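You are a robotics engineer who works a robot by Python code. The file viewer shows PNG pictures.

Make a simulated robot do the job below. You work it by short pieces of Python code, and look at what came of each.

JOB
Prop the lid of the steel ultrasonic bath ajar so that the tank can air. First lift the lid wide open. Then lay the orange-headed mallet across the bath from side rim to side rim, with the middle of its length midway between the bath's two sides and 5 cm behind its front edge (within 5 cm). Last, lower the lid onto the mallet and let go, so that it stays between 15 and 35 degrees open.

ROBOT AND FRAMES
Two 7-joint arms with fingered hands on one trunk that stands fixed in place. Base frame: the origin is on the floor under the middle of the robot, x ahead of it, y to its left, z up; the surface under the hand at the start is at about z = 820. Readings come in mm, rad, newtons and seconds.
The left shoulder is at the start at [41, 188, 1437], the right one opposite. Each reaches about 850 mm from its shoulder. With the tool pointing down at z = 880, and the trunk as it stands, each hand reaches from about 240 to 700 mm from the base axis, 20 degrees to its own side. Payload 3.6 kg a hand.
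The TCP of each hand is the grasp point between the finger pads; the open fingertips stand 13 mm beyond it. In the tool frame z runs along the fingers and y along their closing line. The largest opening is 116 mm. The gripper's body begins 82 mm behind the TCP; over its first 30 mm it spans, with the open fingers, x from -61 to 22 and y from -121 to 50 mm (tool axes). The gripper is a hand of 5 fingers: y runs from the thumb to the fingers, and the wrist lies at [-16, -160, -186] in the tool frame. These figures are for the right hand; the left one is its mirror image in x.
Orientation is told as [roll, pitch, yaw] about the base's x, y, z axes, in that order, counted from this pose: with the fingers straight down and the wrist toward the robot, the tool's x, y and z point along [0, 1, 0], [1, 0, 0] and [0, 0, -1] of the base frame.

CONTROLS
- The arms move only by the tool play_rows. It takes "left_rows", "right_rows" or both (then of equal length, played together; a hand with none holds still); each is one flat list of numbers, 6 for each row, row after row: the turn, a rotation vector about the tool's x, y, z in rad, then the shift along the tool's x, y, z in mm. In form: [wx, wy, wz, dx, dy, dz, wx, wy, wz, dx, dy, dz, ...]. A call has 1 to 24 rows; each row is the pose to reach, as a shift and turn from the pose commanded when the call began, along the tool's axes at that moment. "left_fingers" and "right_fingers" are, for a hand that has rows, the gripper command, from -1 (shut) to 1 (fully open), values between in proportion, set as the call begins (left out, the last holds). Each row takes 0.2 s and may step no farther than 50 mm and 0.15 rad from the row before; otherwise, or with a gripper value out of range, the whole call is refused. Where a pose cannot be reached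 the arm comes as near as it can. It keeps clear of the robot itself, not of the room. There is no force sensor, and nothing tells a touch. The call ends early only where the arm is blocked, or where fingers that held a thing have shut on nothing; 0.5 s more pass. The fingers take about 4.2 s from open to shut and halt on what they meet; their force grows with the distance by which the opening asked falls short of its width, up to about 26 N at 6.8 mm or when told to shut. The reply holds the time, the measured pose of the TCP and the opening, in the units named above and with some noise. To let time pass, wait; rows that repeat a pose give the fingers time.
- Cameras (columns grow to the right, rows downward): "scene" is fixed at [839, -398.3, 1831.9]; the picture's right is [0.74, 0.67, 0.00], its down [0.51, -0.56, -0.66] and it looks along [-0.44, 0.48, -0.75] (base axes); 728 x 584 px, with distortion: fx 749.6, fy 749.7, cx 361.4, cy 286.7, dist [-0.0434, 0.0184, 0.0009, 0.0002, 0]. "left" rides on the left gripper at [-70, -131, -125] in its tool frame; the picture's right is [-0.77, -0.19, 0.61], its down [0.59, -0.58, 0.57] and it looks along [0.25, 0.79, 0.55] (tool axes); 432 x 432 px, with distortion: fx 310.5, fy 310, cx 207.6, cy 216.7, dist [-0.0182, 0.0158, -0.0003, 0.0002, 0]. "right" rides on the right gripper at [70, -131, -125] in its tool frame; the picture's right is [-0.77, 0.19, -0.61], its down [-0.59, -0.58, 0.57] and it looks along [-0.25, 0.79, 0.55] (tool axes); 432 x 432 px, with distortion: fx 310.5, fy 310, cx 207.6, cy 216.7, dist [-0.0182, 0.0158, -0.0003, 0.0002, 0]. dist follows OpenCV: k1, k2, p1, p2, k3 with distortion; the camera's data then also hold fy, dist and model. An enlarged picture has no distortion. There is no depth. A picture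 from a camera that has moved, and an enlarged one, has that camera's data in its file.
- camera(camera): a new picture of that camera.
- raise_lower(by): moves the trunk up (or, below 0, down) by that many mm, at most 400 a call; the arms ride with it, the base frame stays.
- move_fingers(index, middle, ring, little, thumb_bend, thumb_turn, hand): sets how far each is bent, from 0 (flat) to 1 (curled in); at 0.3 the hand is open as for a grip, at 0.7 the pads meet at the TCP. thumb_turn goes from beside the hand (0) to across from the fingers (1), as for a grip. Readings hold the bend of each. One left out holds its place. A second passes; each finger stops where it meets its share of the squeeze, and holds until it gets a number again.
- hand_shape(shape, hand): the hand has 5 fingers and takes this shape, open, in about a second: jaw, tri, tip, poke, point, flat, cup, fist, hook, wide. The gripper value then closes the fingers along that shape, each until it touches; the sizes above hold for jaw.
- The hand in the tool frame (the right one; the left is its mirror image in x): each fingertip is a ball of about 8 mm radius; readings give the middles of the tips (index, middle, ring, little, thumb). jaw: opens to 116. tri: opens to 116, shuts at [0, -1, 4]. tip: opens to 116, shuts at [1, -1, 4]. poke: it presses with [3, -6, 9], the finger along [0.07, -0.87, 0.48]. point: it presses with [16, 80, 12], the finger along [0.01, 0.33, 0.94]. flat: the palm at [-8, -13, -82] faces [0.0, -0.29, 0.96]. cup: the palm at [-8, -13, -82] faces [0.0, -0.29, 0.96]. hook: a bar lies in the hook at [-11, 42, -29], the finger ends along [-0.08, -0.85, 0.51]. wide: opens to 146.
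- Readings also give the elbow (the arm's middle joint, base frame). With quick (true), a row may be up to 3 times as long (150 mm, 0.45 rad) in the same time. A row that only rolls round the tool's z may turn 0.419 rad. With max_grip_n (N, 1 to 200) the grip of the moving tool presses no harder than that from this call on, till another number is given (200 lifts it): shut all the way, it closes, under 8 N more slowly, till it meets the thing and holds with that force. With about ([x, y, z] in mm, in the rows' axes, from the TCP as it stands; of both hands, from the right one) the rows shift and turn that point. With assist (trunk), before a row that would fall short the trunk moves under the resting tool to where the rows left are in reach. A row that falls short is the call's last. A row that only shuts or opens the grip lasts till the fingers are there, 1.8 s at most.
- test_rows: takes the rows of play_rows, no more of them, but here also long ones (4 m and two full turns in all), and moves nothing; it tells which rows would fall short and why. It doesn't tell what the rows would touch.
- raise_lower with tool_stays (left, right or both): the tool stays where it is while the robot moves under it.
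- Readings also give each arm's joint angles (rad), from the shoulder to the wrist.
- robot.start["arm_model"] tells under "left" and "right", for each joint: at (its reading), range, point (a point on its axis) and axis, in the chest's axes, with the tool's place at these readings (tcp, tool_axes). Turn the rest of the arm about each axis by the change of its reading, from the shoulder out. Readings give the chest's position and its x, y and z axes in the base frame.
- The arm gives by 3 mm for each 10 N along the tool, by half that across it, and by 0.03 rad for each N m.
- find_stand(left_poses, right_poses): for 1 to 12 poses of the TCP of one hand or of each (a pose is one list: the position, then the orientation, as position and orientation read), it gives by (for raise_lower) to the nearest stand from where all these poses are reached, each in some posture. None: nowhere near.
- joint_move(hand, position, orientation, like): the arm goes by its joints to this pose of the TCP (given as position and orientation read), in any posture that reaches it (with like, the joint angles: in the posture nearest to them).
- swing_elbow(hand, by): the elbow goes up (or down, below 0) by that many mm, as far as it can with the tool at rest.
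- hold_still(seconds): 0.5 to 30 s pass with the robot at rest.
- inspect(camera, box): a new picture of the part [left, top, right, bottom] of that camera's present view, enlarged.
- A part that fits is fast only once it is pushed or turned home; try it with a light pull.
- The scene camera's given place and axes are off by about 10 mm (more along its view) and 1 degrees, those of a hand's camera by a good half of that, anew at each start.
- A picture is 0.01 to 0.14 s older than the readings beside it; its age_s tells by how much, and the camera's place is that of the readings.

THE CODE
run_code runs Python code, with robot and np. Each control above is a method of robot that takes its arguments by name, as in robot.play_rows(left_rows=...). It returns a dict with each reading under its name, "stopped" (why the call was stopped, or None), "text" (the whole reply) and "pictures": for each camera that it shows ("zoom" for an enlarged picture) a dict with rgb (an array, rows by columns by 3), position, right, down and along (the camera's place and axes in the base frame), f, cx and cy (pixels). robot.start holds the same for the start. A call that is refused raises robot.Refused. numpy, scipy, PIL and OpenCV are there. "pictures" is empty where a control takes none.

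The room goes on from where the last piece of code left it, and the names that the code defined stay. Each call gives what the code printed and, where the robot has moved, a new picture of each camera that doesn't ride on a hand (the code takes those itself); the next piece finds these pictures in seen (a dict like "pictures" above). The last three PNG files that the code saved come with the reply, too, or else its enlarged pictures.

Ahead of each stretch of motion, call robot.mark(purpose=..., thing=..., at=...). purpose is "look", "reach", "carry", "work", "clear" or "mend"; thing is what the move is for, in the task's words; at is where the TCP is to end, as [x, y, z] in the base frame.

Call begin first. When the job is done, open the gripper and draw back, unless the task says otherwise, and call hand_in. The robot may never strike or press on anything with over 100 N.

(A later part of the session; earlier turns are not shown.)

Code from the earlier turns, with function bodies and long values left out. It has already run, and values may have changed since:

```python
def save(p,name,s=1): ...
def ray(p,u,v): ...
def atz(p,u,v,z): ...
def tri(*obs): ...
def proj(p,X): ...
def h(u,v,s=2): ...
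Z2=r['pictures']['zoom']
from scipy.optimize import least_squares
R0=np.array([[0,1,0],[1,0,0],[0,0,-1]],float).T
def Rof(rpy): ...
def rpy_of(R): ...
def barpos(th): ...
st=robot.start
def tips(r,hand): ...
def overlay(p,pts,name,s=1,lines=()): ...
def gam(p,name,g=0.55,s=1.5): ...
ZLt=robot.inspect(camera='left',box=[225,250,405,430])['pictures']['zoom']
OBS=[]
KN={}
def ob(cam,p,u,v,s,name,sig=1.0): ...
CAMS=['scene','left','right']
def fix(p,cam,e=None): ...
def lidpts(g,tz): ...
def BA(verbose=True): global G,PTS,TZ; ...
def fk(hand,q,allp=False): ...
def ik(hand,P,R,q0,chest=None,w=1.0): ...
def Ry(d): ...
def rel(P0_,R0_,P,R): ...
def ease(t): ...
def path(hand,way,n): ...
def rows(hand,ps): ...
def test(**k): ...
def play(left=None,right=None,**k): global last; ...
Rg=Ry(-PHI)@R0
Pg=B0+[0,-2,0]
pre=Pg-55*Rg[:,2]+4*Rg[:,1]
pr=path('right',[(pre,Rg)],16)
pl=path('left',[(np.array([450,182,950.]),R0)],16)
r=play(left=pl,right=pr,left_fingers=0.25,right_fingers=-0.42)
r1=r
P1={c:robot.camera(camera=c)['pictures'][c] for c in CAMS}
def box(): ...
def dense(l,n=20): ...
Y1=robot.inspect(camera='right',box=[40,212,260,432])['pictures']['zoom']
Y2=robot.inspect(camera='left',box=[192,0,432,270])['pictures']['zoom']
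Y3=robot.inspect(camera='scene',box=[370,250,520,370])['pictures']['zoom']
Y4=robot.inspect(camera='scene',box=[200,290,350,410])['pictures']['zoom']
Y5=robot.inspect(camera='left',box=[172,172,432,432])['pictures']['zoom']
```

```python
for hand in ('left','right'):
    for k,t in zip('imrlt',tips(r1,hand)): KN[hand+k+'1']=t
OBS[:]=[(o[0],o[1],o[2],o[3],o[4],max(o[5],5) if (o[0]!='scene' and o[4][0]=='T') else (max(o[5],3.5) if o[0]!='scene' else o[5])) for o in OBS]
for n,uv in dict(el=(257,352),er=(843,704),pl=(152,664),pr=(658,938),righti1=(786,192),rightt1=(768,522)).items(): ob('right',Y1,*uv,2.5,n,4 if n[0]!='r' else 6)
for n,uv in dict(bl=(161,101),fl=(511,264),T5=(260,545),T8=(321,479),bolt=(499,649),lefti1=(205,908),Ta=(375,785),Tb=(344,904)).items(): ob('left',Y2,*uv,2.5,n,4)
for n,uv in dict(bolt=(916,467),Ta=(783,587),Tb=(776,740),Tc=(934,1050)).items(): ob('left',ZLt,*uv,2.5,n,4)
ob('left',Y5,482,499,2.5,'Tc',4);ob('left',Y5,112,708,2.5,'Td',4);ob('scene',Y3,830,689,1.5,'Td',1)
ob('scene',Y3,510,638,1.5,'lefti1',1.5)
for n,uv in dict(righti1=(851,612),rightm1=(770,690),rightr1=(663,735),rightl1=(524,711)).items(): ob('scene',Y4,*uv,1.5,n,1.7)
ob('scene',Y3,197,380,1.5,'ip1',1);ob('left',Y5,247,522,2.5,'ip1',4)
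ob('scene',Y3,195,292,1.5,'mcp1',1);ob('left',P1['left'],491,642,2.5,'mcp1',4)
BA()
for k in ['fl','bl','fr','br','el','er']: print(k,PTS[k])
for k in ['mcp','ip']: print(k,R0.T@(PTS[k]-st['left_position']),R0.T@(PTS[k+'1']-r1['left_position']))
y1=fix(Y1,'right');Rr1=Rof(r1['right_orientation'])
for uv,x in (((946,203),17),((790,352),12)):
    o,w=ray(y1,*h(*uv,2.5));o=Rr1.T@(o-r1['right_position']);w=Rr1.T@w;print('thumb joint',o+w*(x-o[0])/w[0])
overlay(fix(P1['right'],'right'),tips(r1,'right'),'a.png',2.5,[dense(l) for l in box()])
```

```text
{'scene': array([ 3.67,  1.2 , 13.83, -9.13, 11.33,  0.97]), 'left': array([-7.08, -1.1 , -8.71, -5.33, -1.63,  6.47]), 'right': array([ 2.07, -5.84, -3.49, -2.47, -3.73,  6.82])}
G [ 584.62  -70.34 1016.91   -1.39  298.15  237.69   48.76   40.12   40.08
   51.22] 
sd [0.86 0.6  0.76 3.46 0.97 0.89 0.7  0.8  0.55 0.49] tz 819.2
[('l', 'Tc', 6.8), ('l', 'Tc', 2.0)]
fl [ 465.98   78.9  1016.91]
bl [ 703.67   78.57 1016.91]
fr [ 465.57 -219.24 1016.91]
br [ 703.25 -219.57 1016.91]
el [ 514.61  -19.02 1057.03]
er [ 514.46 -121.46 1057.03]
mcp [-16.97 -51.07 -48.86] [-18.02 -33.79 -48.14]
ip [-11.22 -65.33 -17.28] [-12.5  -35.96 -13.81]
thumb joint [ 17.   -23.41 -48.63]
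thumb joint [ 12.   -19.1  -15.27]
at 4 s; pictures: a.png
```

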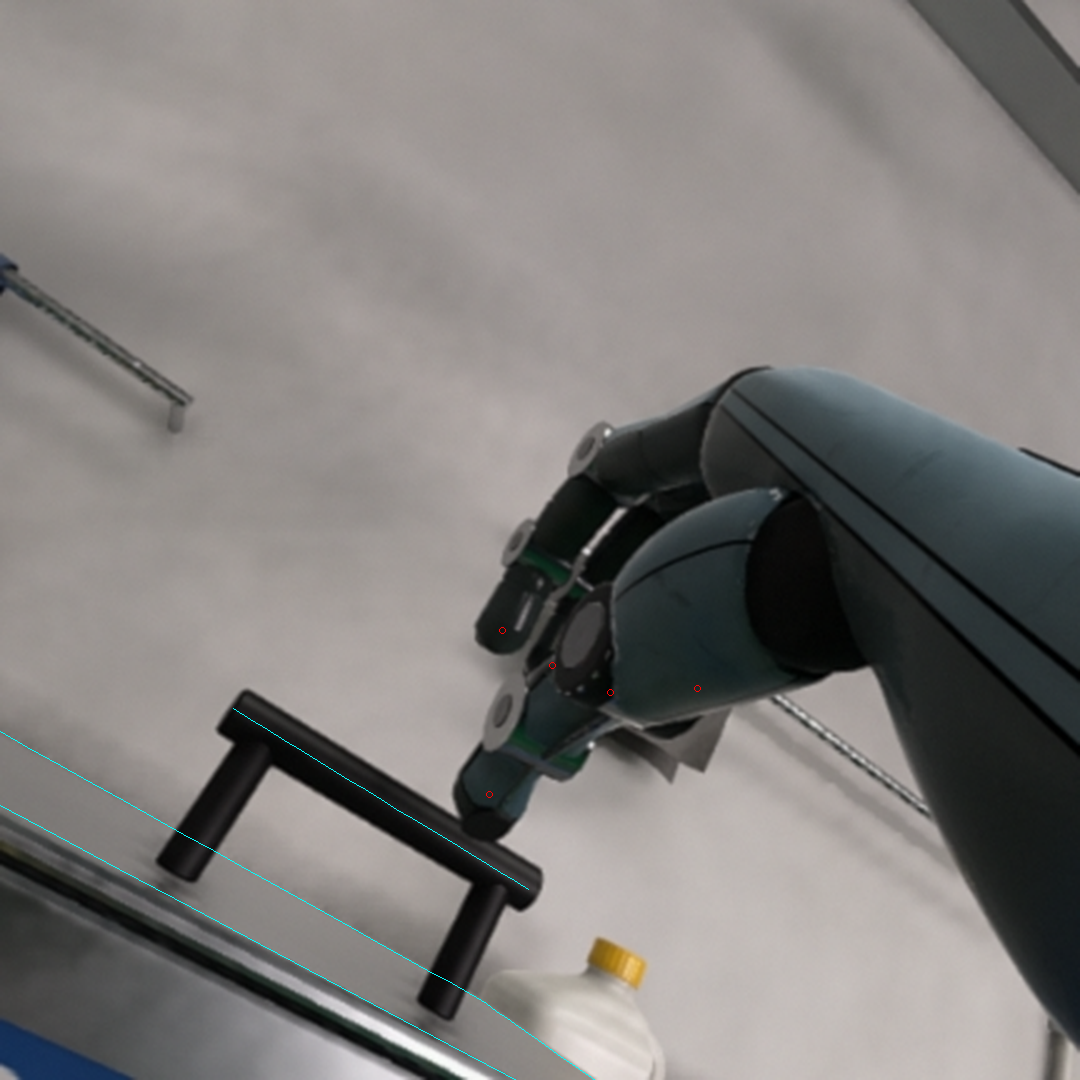

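```python
OBS[:]=[o for o in OBS if o[4]!='Tc'];BA()
y5=fix(Y5,'left')
side=[ray(y5,*h(*uv,2.5)) for uv in [(520,385),(600,535),(700,700),(745,765),(760,265),(850,355),(950,467),(1060,592)]]
def fc(x):
    c=np.array([450,x[0],TZ+x[1]]);a=np.array([np.cos(x[2]),np.sin(x[2]),0])
    return [abs((o-c)@np.cross(w,a))/np.linalg.norm(np.cross(w,a))-x[1] for o,w in side]
s=least_squares(fc,[117,27,0]);print('head y,r,yaw',s.x,s.fun);hy,hr,hyaw=s.x
c=np.array([450,hy,TZ+hr]);a=np.array([np.cos(hyaw),np.sin(hyaw),0])
for nm,pts,x0 in (('front',[(778,760),(830,690),(900,650),(1000,625),(1060,630),(1050,715),(950,785),(850,812),(800,805)],-55),('back',[(512,350),(540,285),(600,240),(660,222),(720,230)],55)):
    rs=[ray(y5,*h(*uv,2.5)) for uv in pts]
    def ff(x):
        cc=c+a*x[0];return [np.linalg.norm(o+w*((cc-o)@a)/(w@a)-cc)-x[1] for o,w in rs]
    s=least_squares(ff,[x0,25]);print(nm,s.x,s.fun)
z2=fix(Z2,'scene');pl1=fix(P1['left'],'left')
for zz in (832,838,844,850):
    print(zz,'L',[atz(y5,*h(*uv,2.5),zz)[:2] for uv in [(588,517),(650,627),(350,678),(405,783),(108,842),(152,946),(10,903),(55,1010)]])
    print('   S',[atz(z2,*uv,zz)[:2] for uv in [(192,414),(243,450),(364,260),(408,300),(412,218),(447,263),(570,100)]])
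B0=(PTS['el']+PTS['er'])/2;H=(PTS['bl']+PTS['br'])/2+[-1,0,-4];print(B0,H)
def rpose(th,phi,zb=1.0,dy=-3):
    R=Ry(th-phi)@R0;return barpos(th)+[0,dy,0]-zb*R[:,2],R
for ph in (72,76,80,85): print(ph,test(right=[rpose(0,ph)])[:150].split('\n')[0],ik('right',*rpose(0,ph),np.array(r1['right_joint angles'])))
for th,ph in ((90,82),(92,85),(94,88),(95,88),(96,90),(98,92)): print(th,ph,test(right=[rpose(t,78+(ph-78)*t/th) for t in np.linspace(0,th,20)])[:150].split('\n')[0])
```

```text
{'scene': array([ 3.43,  1.25, 13.75, -9.08, 11.62,  0.73]), 'left': array([-6.9 , -0.43, -8.58, -2.64, -2.45,  6.88]), 'right': array([ 2.03, -5.84, -3.59, -2.41, -3.64,  6.98])}
G [ 584.7   -70.3  1016.83   -1.29  298.17  237.82   48.79   40.16   40.09
   51.24] 
sd [0.86 0.6  0.76 3.45 0.97 0.89 0.7  0.8  0.55 0.49] tz 820.6
[]
head y,r,yaw [123.16  28.2   -0.  ] [-0.71  0.83  0.4  -0.52 -0.64  0.51  0.27 -0.14]
front [-49.19  25.8 ] [-0.65  1.37  0.95 -0.92 -0.97 -0.31  1.23  0.19 -0.89]
back [47.04 26.91] [ 0.01  0.24 -0.05 -0.24  0.04]
832 L [array([472.96, 155.33]), array([445.33, 155.86]), array([470.35, 220.35]), array([443.3 , 216.63]), array([467.35, 293.63]), array([440.59, 286.59]), array([467.26, 325.45]), array([439.18, 315.62])]
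   S [array([431.2 , 187.62]), array([456.55, 187.77]), array([434.3 , 293.18]), array([459.8 , 288.85]), array([435.52, 323.82]), array([460.13, 314.58]), array([446.37, 420.37])]
838 L [array([469.14, 154.41]), array([442.17, 154.93]), array([466.59, 217.88]), array([440.18, 214.24]), array([463.66, 289.41]), array([437.54, 282.54]), array([463.57, 320.47]), array([436.16, 310.88])]
   S [array([433.66, 184.11]), array([458.85, 184.27]), array([436.74, 289.04]), array([462.08, 284.73]), array([437.95, 319.48]), array([462.41, 310.31]), array([448.73, 415.45])]
844 L [array([465.31, 153.48]), array([439.  , 153.99]), array([462.83, 215.41]), array([437.06, 211.85]), array([459.97, 285.19]), array([434.49, 278.49]), array([459.88, 315.49]), array([433.14, 306.13])]
   S [array([436.12, 180.61]), array([461.15, 180.76]), array([439.18, 284.89]), array([464.36, 280.61]), array([440.38, 315.15]), array([464.69, 306.03]), array([451.1 , 410.53])]
850 L [array([461.49, 152.56]), array([435.83, 153.05]), array([459.07, 212.93]), array([433.94, 209.47]), array([456.28, 280.97]), array([431.43, 274.43]), array([456.19, 310.51]), array([430.12, 301.39])]
   S [array([438.57, 177.1 ]), array([463.46, 177.25]), array([441.62, 280.75]), array([466.65, 276.5 ]), array([442.81, 310.82]), array([466.97, 301.75]), array([453.46, 405.61])]
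[ 514.58  -70.21 1056.99] [ 702.6   -70.45 1012.83]
72 every row is in reach (array([ 0.27,  0.3 , -1.02,  1.12, -1.97, -1.33,  2.42]), np.float64(0.009125043286954087))
76 every row is in reach (array([ 0.31,  0.26, -1.04,  0.99, -2.01, -1.43,  2.49]), np.float64(0.012891248030676128))
80 every row is in reach (array([ 0.35,  0.2 , -1.06,  0.83, -2.03, -1.53,  2.57]), np.float64(0.019128232690880945))
85 every row is in reach (array([ 0.42,  0.1 , -1.08,  0.55, -2.04, -1.69,  2.7 ]), np.float64(0.04314648518753603))
90 82 every row is in reach
92 85 every row is in reach
94 88 every row is in reach
95 88 every row is in reach
96 90 every row is in reach
98 92 every row is in reach
at 4 s; pictures: scene
```

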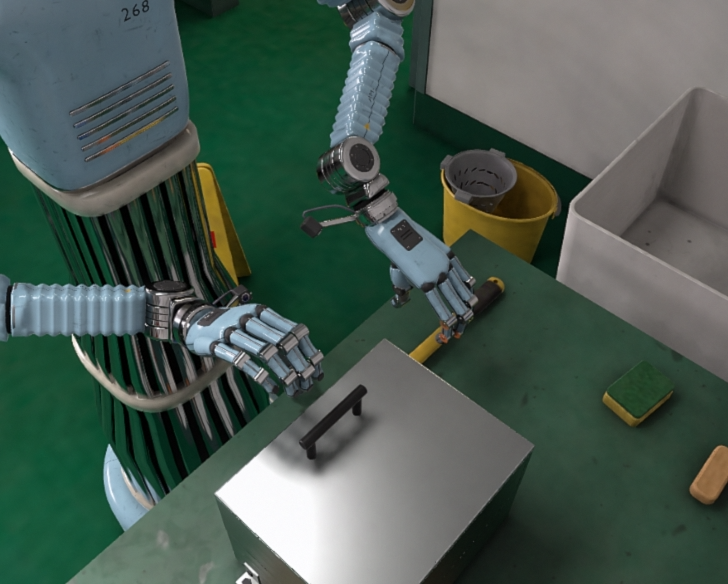

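```python
g=rpose(0,76)
pr=path('right',[(g[0]-25*(Ry(-70)@R0)[:,2],Ry(-70)@R0),g],6)
robot.mark(purpose='reach',thing="handle of the bath's lid",at=[float(v) for v in g[0]])
r=play(right=pr)
if not r['stopped']:
    r=play(right=[g],right_fingers=-1)
r2=r
def lidlines(th):
    return [dense(H+(l-H)@Ry(th).T) for l in box()]
def look(th,r):
    global PP
    PP={c:robot.camera(camera=c)['pictures'][c] for c in CAMS}
    overlay(fix(PP['right'],'right'),tips(r,'right'),'a.png',2.5,lidlines(th))
    overlay(fix(PP['scene'],'scene'),tips(r,'right'),'b.png',2,lidlines(th))
look(0,r)
```

```text
t 5.5 stopped None
right [ 514.  -73. 1055.] [-0.01, -1.327, 0.011] err(tool) [-0.56  0.67 -2.66  0.21 -2.07  0.92] w 32.5 
 tips [[8.6, 24.4, 4.4], [-9.8, 25.2, 4.8], [-27.4, 24.4, -0.1], [-44.5, 27.6, -17.3], [0.2, -25.1, 3.6]] 
 q [0.298, 0.251, -1.018, 0.981, -2.03, -1.419, 2.501] elbow [131.0, -239.2, 1131.6]
t 7.0 stopped None
right [ 514.8  -71.8 1054.2] [-0.022, -1.323, 0.022] err(tool) [ 3.39 -0.66 -5.4   1.41 -2.65  1.89] w 6.4 
 tips [[8.8, 13.9, 5.2], [-8.3, 14.2, 5.0], [-26.6, 14.7, 0.1], [-43.8, 13.0, -15.4], [-0.3, -8.2, 2.9]] 
 q [0.3, 0.25, -1.019, 0.972, -2.032, -1.421, 2.503] elbow [136.7, -241.1, 1135.1]
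at 7 s; pictures: scene, a.png, b.png
```

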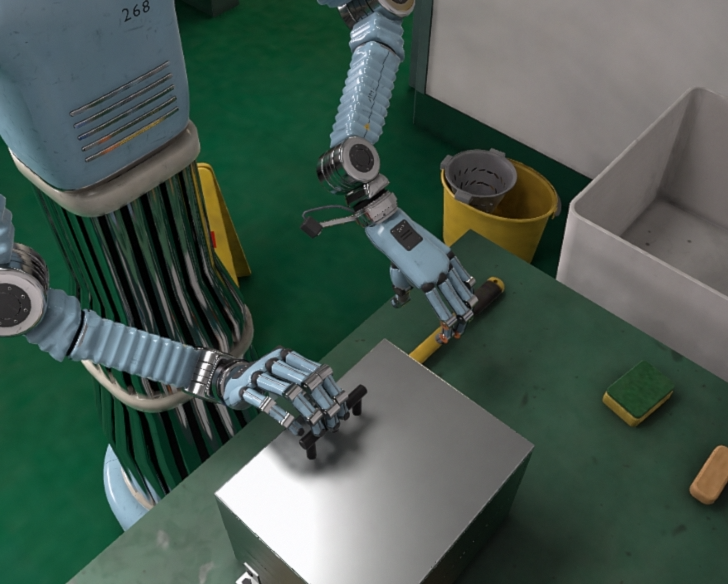

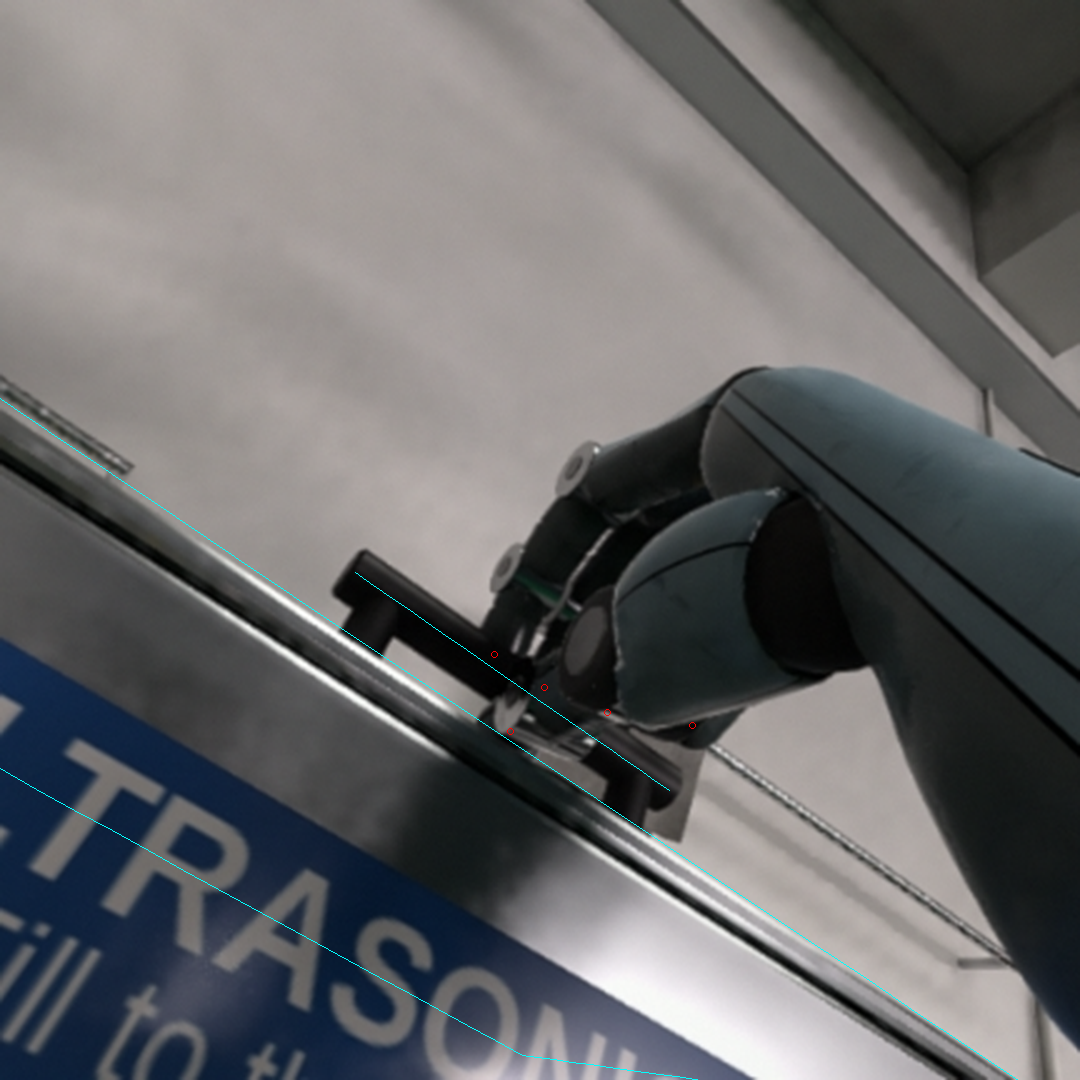

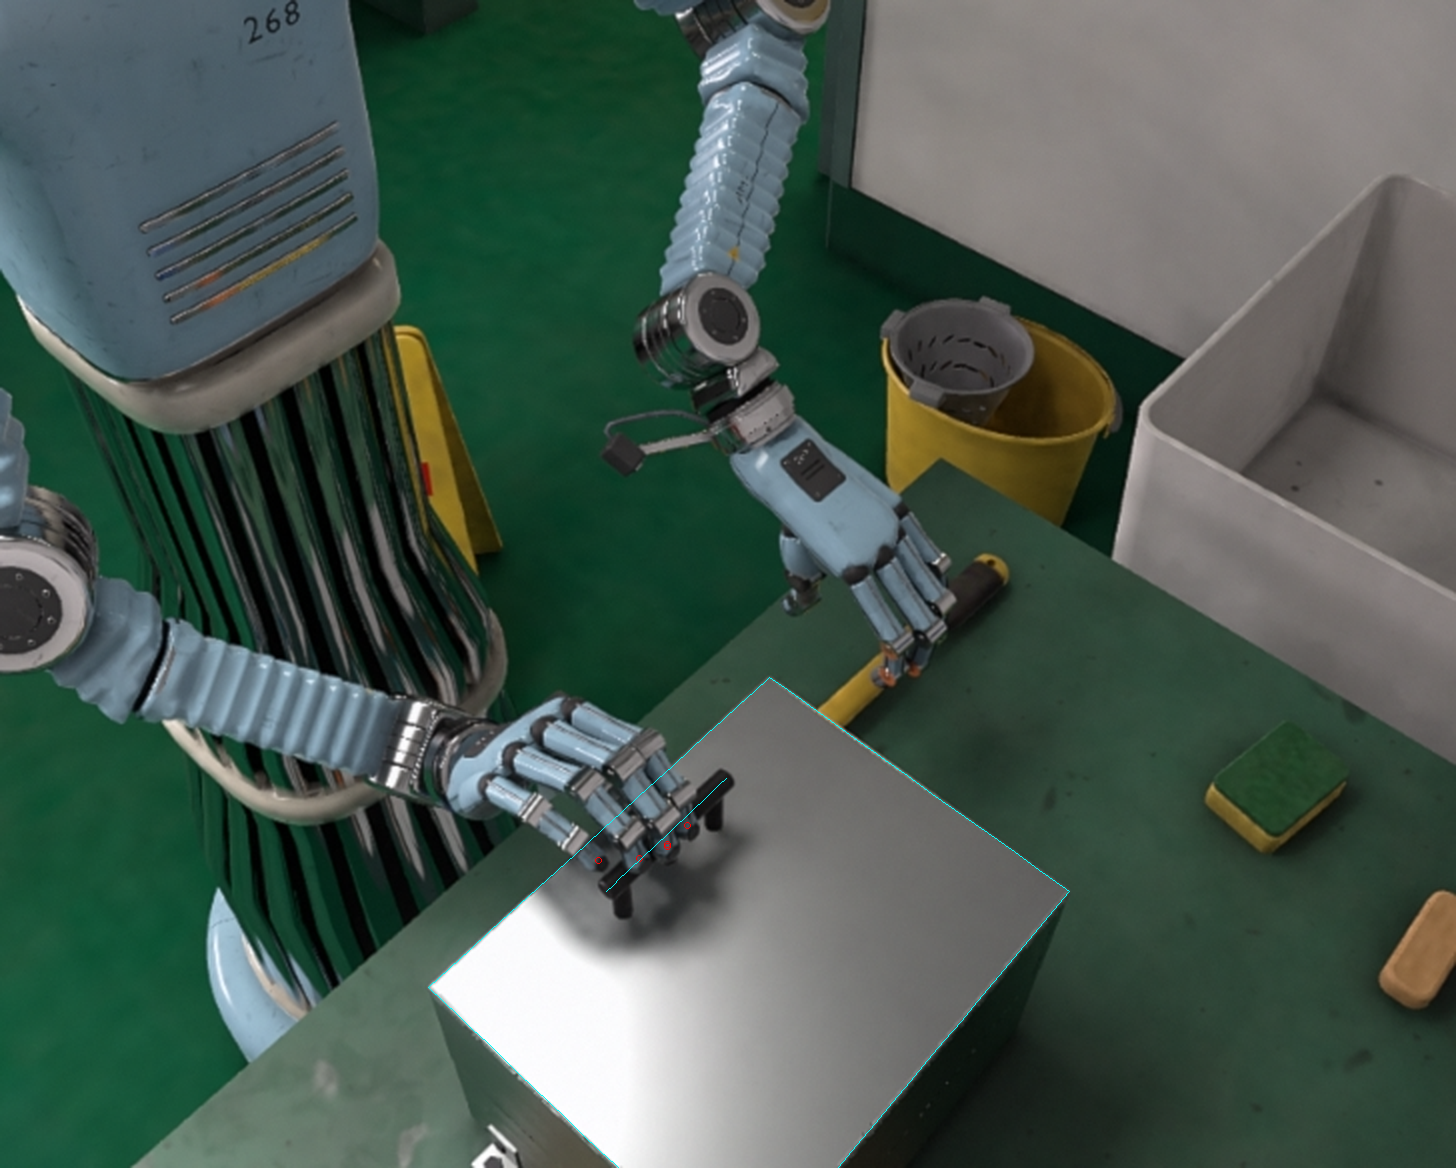

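```python
def phi_of(th): return 76+12*(max(th,0)/95)**1.5
def arc(a,b,n,**k): return [rpose(t,phi_of(t),**k) for t in a+(b-a)*ease(np.arange(1,n+1)/n)]
pr=arc(0,72,18)
print(test(right=pr).split('\n')[0])
robot.mark(purpose='work',thing="lid of the ultrasonic bath",at=[float(v) for v in pr[-1][0]])
r=play(right=pr)
look(72,r)
```

```text
every row is in reach
t 11.0 stopped None
right [ 684.7  -72.8 1208.7] [-0.003, -0.212, 0.006] err(tool) [-4.01 -1.75 -5.86  0.41 -1.06 -2.69] w 6.8 
 tips [[8.8, 12.7, 5.4], [-10.2, 14.4, 4.3], [-26.6, 14.7, 0.1], [-43.9, 11.8, -15.8], [-0.2, -7.3, 3.1]] 
 q [0.843, 0.421, -0.527, 1.552, 0.122, -1.218, 0.759] elbow [282.3, -268.8, 1254.6]
at 11 s; pictures: scene, a.png, b.png
```

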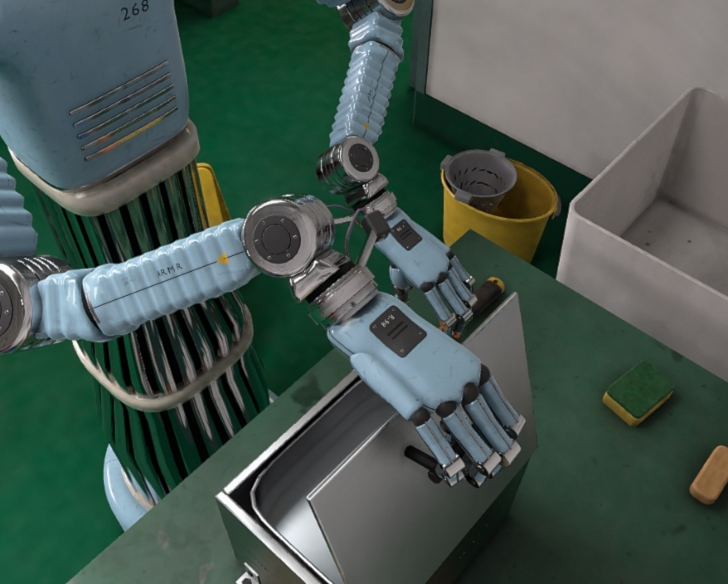

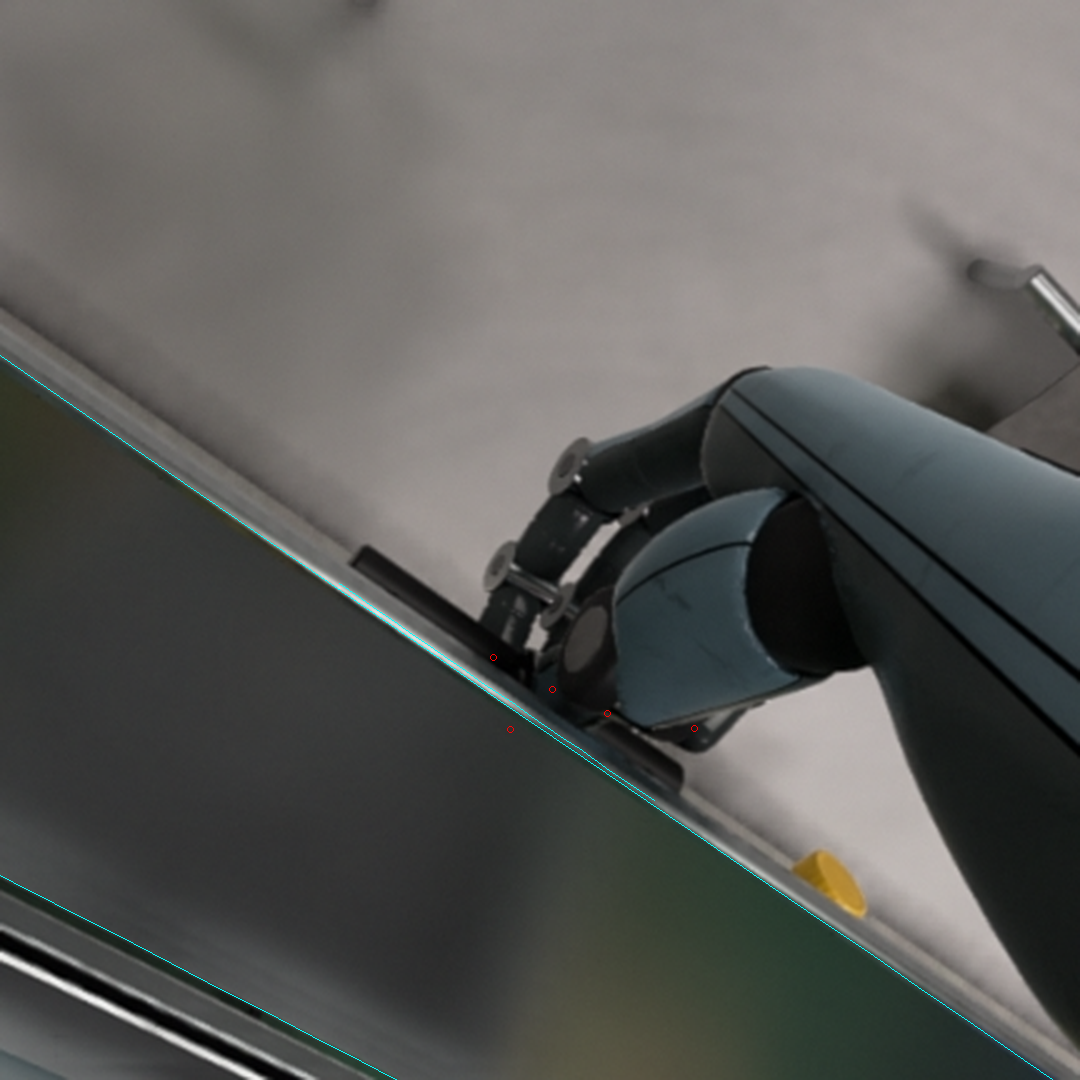

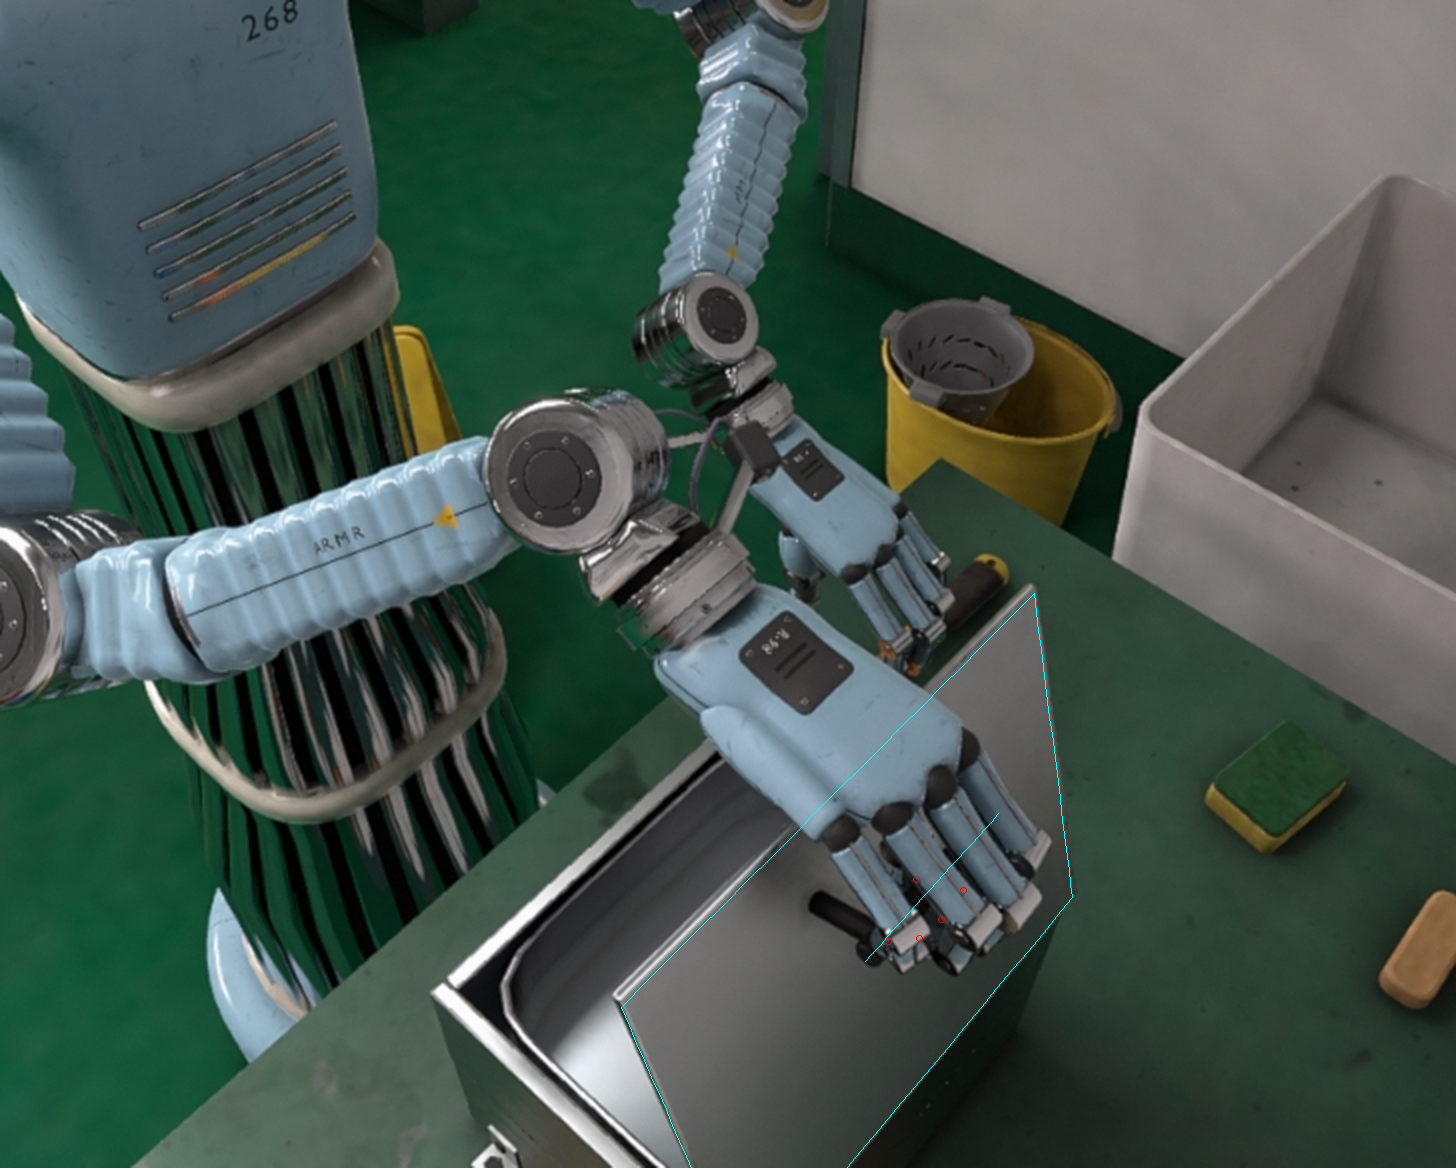

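```python
W1=robot.inspect(camera='scene',box=[205,460,360,584])['pictures']['zoom'];overlay(fix(W1,'scene'),[],'a.png',1.5,lidlines(72))
W2=robot.inspect(camera='scene',box=[380,280,640,490])['pictures']['zoom'];overlay(fix(W2,'scene'),[],'b.png',1.5,lidlines(72))
overlay(fix(PP['left'],'left'),[],'c.png',2.5,lidlines(72))
def avg(hand,n=8):
    rs=[robot.camera(camera='scene') for i in range(n)]
    return rs[0].keys()
print(avg('right',1))
```

```text
dict_keys(['stopped', 'text', 'taken', 'pictures'])
at 11 s; pictures: a.png, b.png, c.png
```

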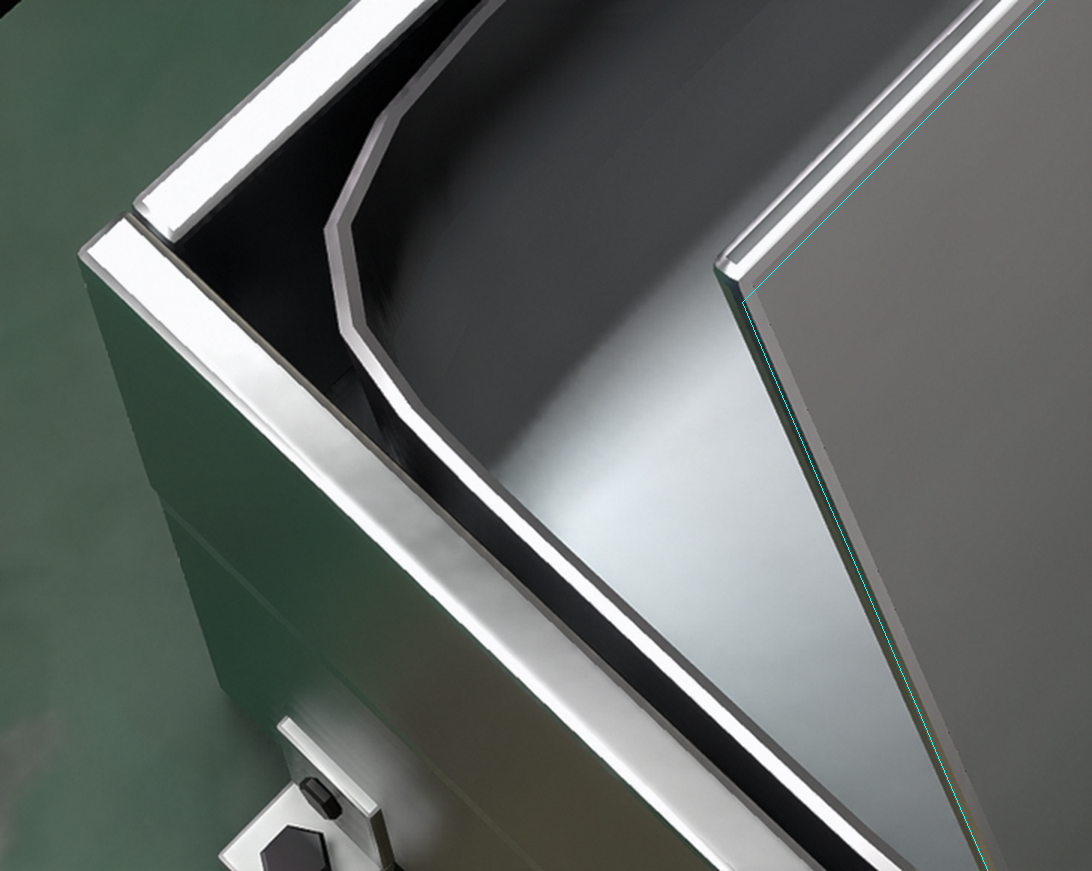

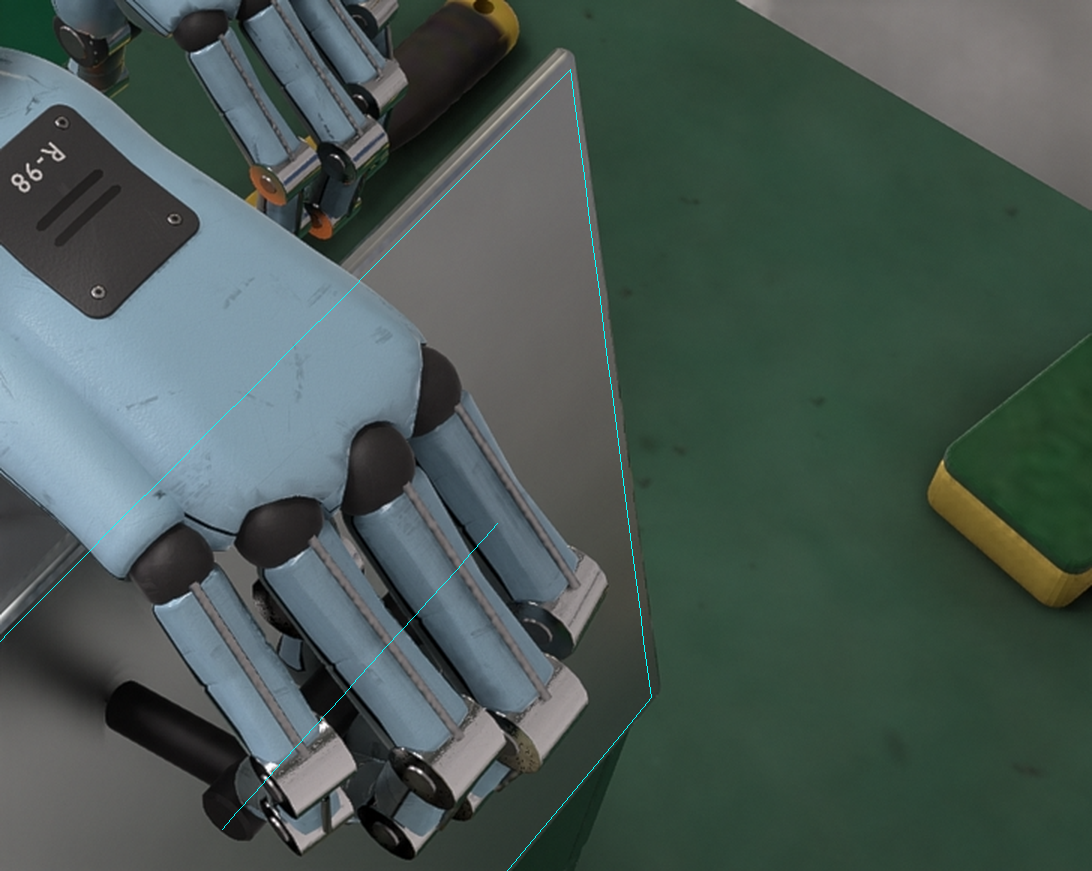

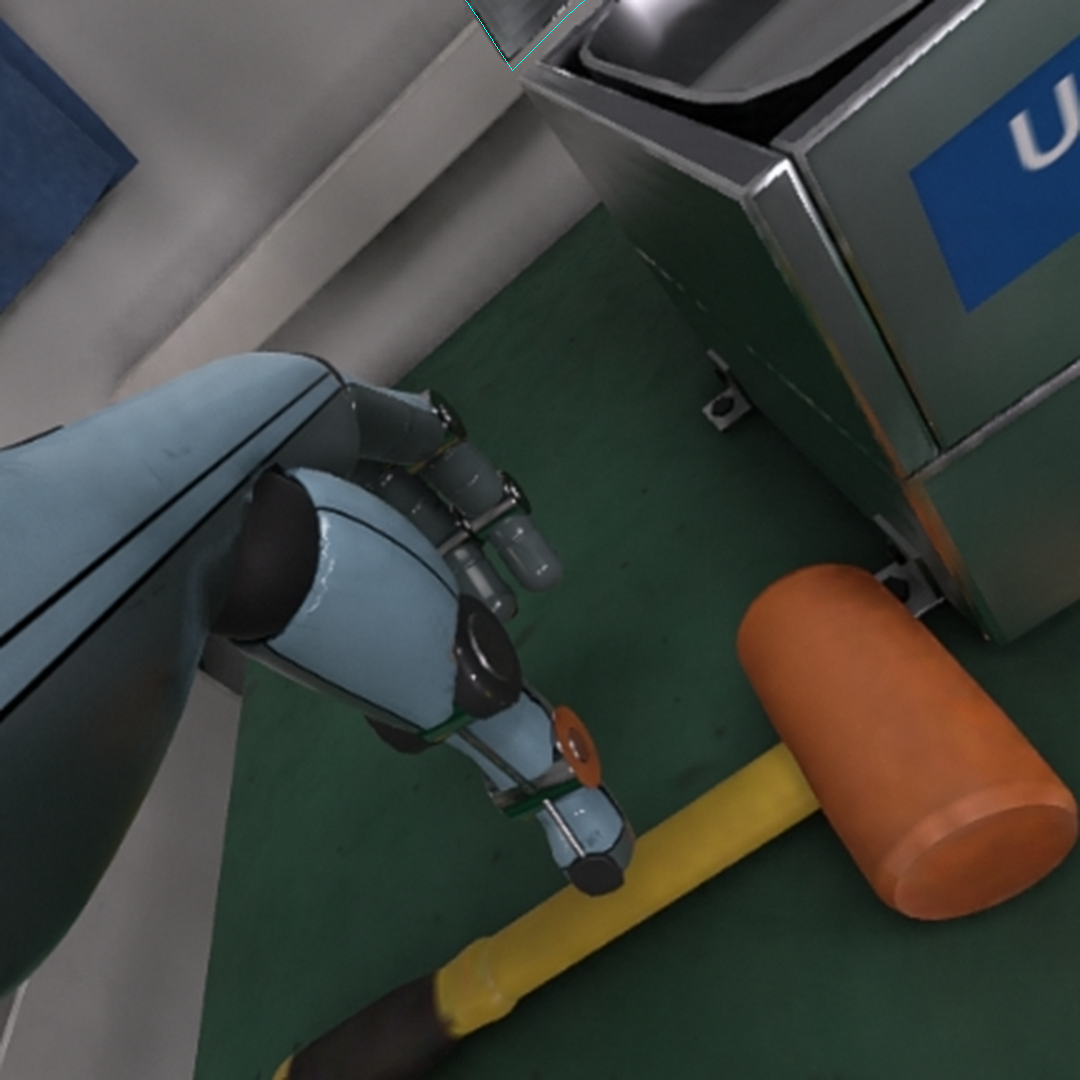

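```python
oo=[(fix(W1,'scene'),h(744,283,1.5),'fr'),(fix(W2,'scene'),h(575,55,1.5),'fl'),(fix(W2,'scene'),h(661,690,1.5),'bl'),(fix(W2,'scene'),h(124,705,1.5),'pr'),(fix(W2,'scene'),h(227,815,1.5),'er')]
def fh(x):
    Hh=np.array([x[0],0,x[1]]);return np.concatenate([proj(p,Hh+Ry(x[2])@(PTS[k]-Hh))[0]-uv for p,uv,k in oo])
s=least_squares(fh,[703,1013,72]);print(s.x,s.fun)
H=np.array([s.x[0],H[1],s.x[1]])
Pm,Rm=np.array(r['right_position']),Rof(r['right_orientation'])
print('bar in tool',Rm.T@(barpos(s.x[2])-Pm),'at shut',Rof(r2['right_orientation']).T@(B0-r2['right_position']))
w1=fix(W1,'scene')
for zz in (1009,1011,1013):print(zz,[atz(w1,*h(*uv,1.5),zz)[:2] for uv in [(78,255),(127,209),(716,870),(828,870),(880,870),(916,870),(133,204),(174,243)]])
for th in (80,88,93,95):
    print(th,test(right=arc(72,th,6,zb=-1)).split('\n')[0])
q=np.array(r['right_joint angles'])
for P,R in arc(72,93,6,zb=-1): q,e=ik('right',P,R,q)
print(q,e,fk('right',q,True)[2]+st['chest position'])
```

```text
[ 708.26 1014.81   71.64] [-0.31  0.03  1.21 -0.57  0.27  0.48 -1.8  -0.91  0.3   1.56]
bar in tool [ 2.57  3.23 -2.61] at shut [ 1.58  2.66 -0.9 ]
1009 [array([ 465.34, -219.25]), array([ 465.19, -208.44]), array([ 613.87, -219.67]), array([ 626.61, -208.18]), array([ 632.52, -202.84]), array([ 636.61, -199.15]), array([ 465.25, -207.18]), array([ 475.52, -207.21])]
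1011 [array([ 466.25, -219.67]), array([ 466.1 , -208.88]), array([ 614.42, -220.08]), array([ 627.12, -208.62]), array([ 633.02, -203.3 ]), array([ 637.11, -199.62]), array([ 466.17, -207.63]), array([ 476.4 , -207.66])]
1013 [array([ 467.17, -220.09]), array([ 467.02, -209.33]), array([ 614.97, -220.5 ]), array([ 627.64, -209.07]), array([ 633.52, -203.76]), array([ 637.6 , -200.09]), array([ 467.08, -208.08]), array([ 477.29, -208.11])]
80 every row is in reach
88 every row is in reach
93 every row is in reach
95 every row is in reach
[ 1.29  0.26 -0.45  0.66  0.44 -1.09  0.44] 0.0034329164222737163 [[  21.9  -124.4  1422.9 ]
 [  41.21 -188.21 1436.84]
 [ 130.94 -192.35 1410.78]
 [ 347.3  -182.13 1370.37]
 [ 442.1  -163.55 1368.49]
 [ 618.61  -89.23 1409.31]
 [ 656.11  -89.22 1369.03]]
at 11 s; pictures: scene
```

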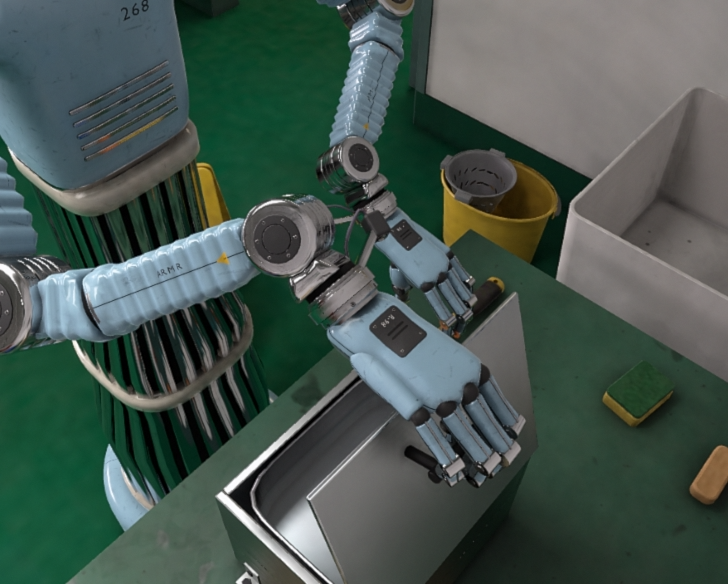

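```python
robot.mark(purpose='work',thing="lid of the ultrasonic bath",at=[float(v) for v in rpose(94,phi_of(94),zb=-1)[0]])
TH=71
for t in (78,83.5,89,94):
    pr=[rpose(a,phi_of(a),zb=-1) for a in np.linspace(TH,t,3)[1:]]
    r=play(right=pr);TH=t
    e=np.array(rel(*pr[-1],np.array(r['right_position']),Rof(r['right_orientation'])))
    if r['stopped'] or e[4]<-3.5 or abs(e[5])>5 or r['right_fingertips'][4][1]<-11: print('resistance');break
look(TH,r)
```

```text
t 11.7 stopped None
right [ 709.1  -73.2 1210. ] [0.001, -0.117, 0.008] err(tool) [ 3.91  1.95 -7.94  0.01 -0.51  1.99] w 6.8 
 tips [[8.8, 12.7, 5.4], [-10.2, 14.4, 4.3], [-26.6, 14.7, 0.1], [-43.9, 11.8, -15.8], [-0.2, -7.3, 3.1]] 
 q [0.953, 0.393, -0.506, 1.365, 0.234, -1.215, 0.682] elbow [307.0, -249.7, 1279.6]
t 12.5 stopped None
right [ 728.1  -72.9 1208. ] [-0.003, -0.039, 0.002] err(tool) [ 2.68 -2.92 -2.    0.31 -0.31  3.01] w 6.8 
 tips [[8.8, 12.7, 5.4], [-9.9, 15.2, 4.9], [-27.1, 15.2, -0.3], [-43.9, 11.8, -15.8], [-0.2, -7.3, 3.1]] 
 q [1.052, 0.358, -0.492, 1.175, 0.307, -1.204, 0.62] elbow [320.9, -234.0, 1306.5]
t 13.3 stopped None
right [ 745.9  -72.9 1205.6] [-0.004, 0.043, 0.002] err(tool) [ 6.02 -4.08 -2.01  0.31 -1.02  2.64] w 6.8 
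 tips [[8.8, 12.7, 5.4], [-9.9, 15.2, 4.9], [-27.1, 15.2, -0.3], [-43.9, 11.8, -15.8], [-0.2, -7.3, 3.1]] 
 q [1.173, 0.311, -0.476, 0.918, 0.384, -1.159, 0.527] elbow [336.9, -209.5, 1338.1]
t 14.1 stopped None
right [ 762.   -73.  1201.8] [0.003, 0.115, 0.003] err(tool) [ 6.99  2.67 -2.97  0.21 -1.48  2.46] w 6.1 
 tips [[8.8, 12.7, 5.4], [-9.9, 15.2, 4.9], [-26.5, 15.6, -0.6], [-43.9, 11.8, -15.8], [-0.2, -7.3, 3.1]] 
 q [1.323, 0.244, -0.449, 0.572, 0.461, -1.065, 0.408] elbow [349.3, -172.3, 1379.1]
at 14 s; pictures: scene, a.png, b.png
```

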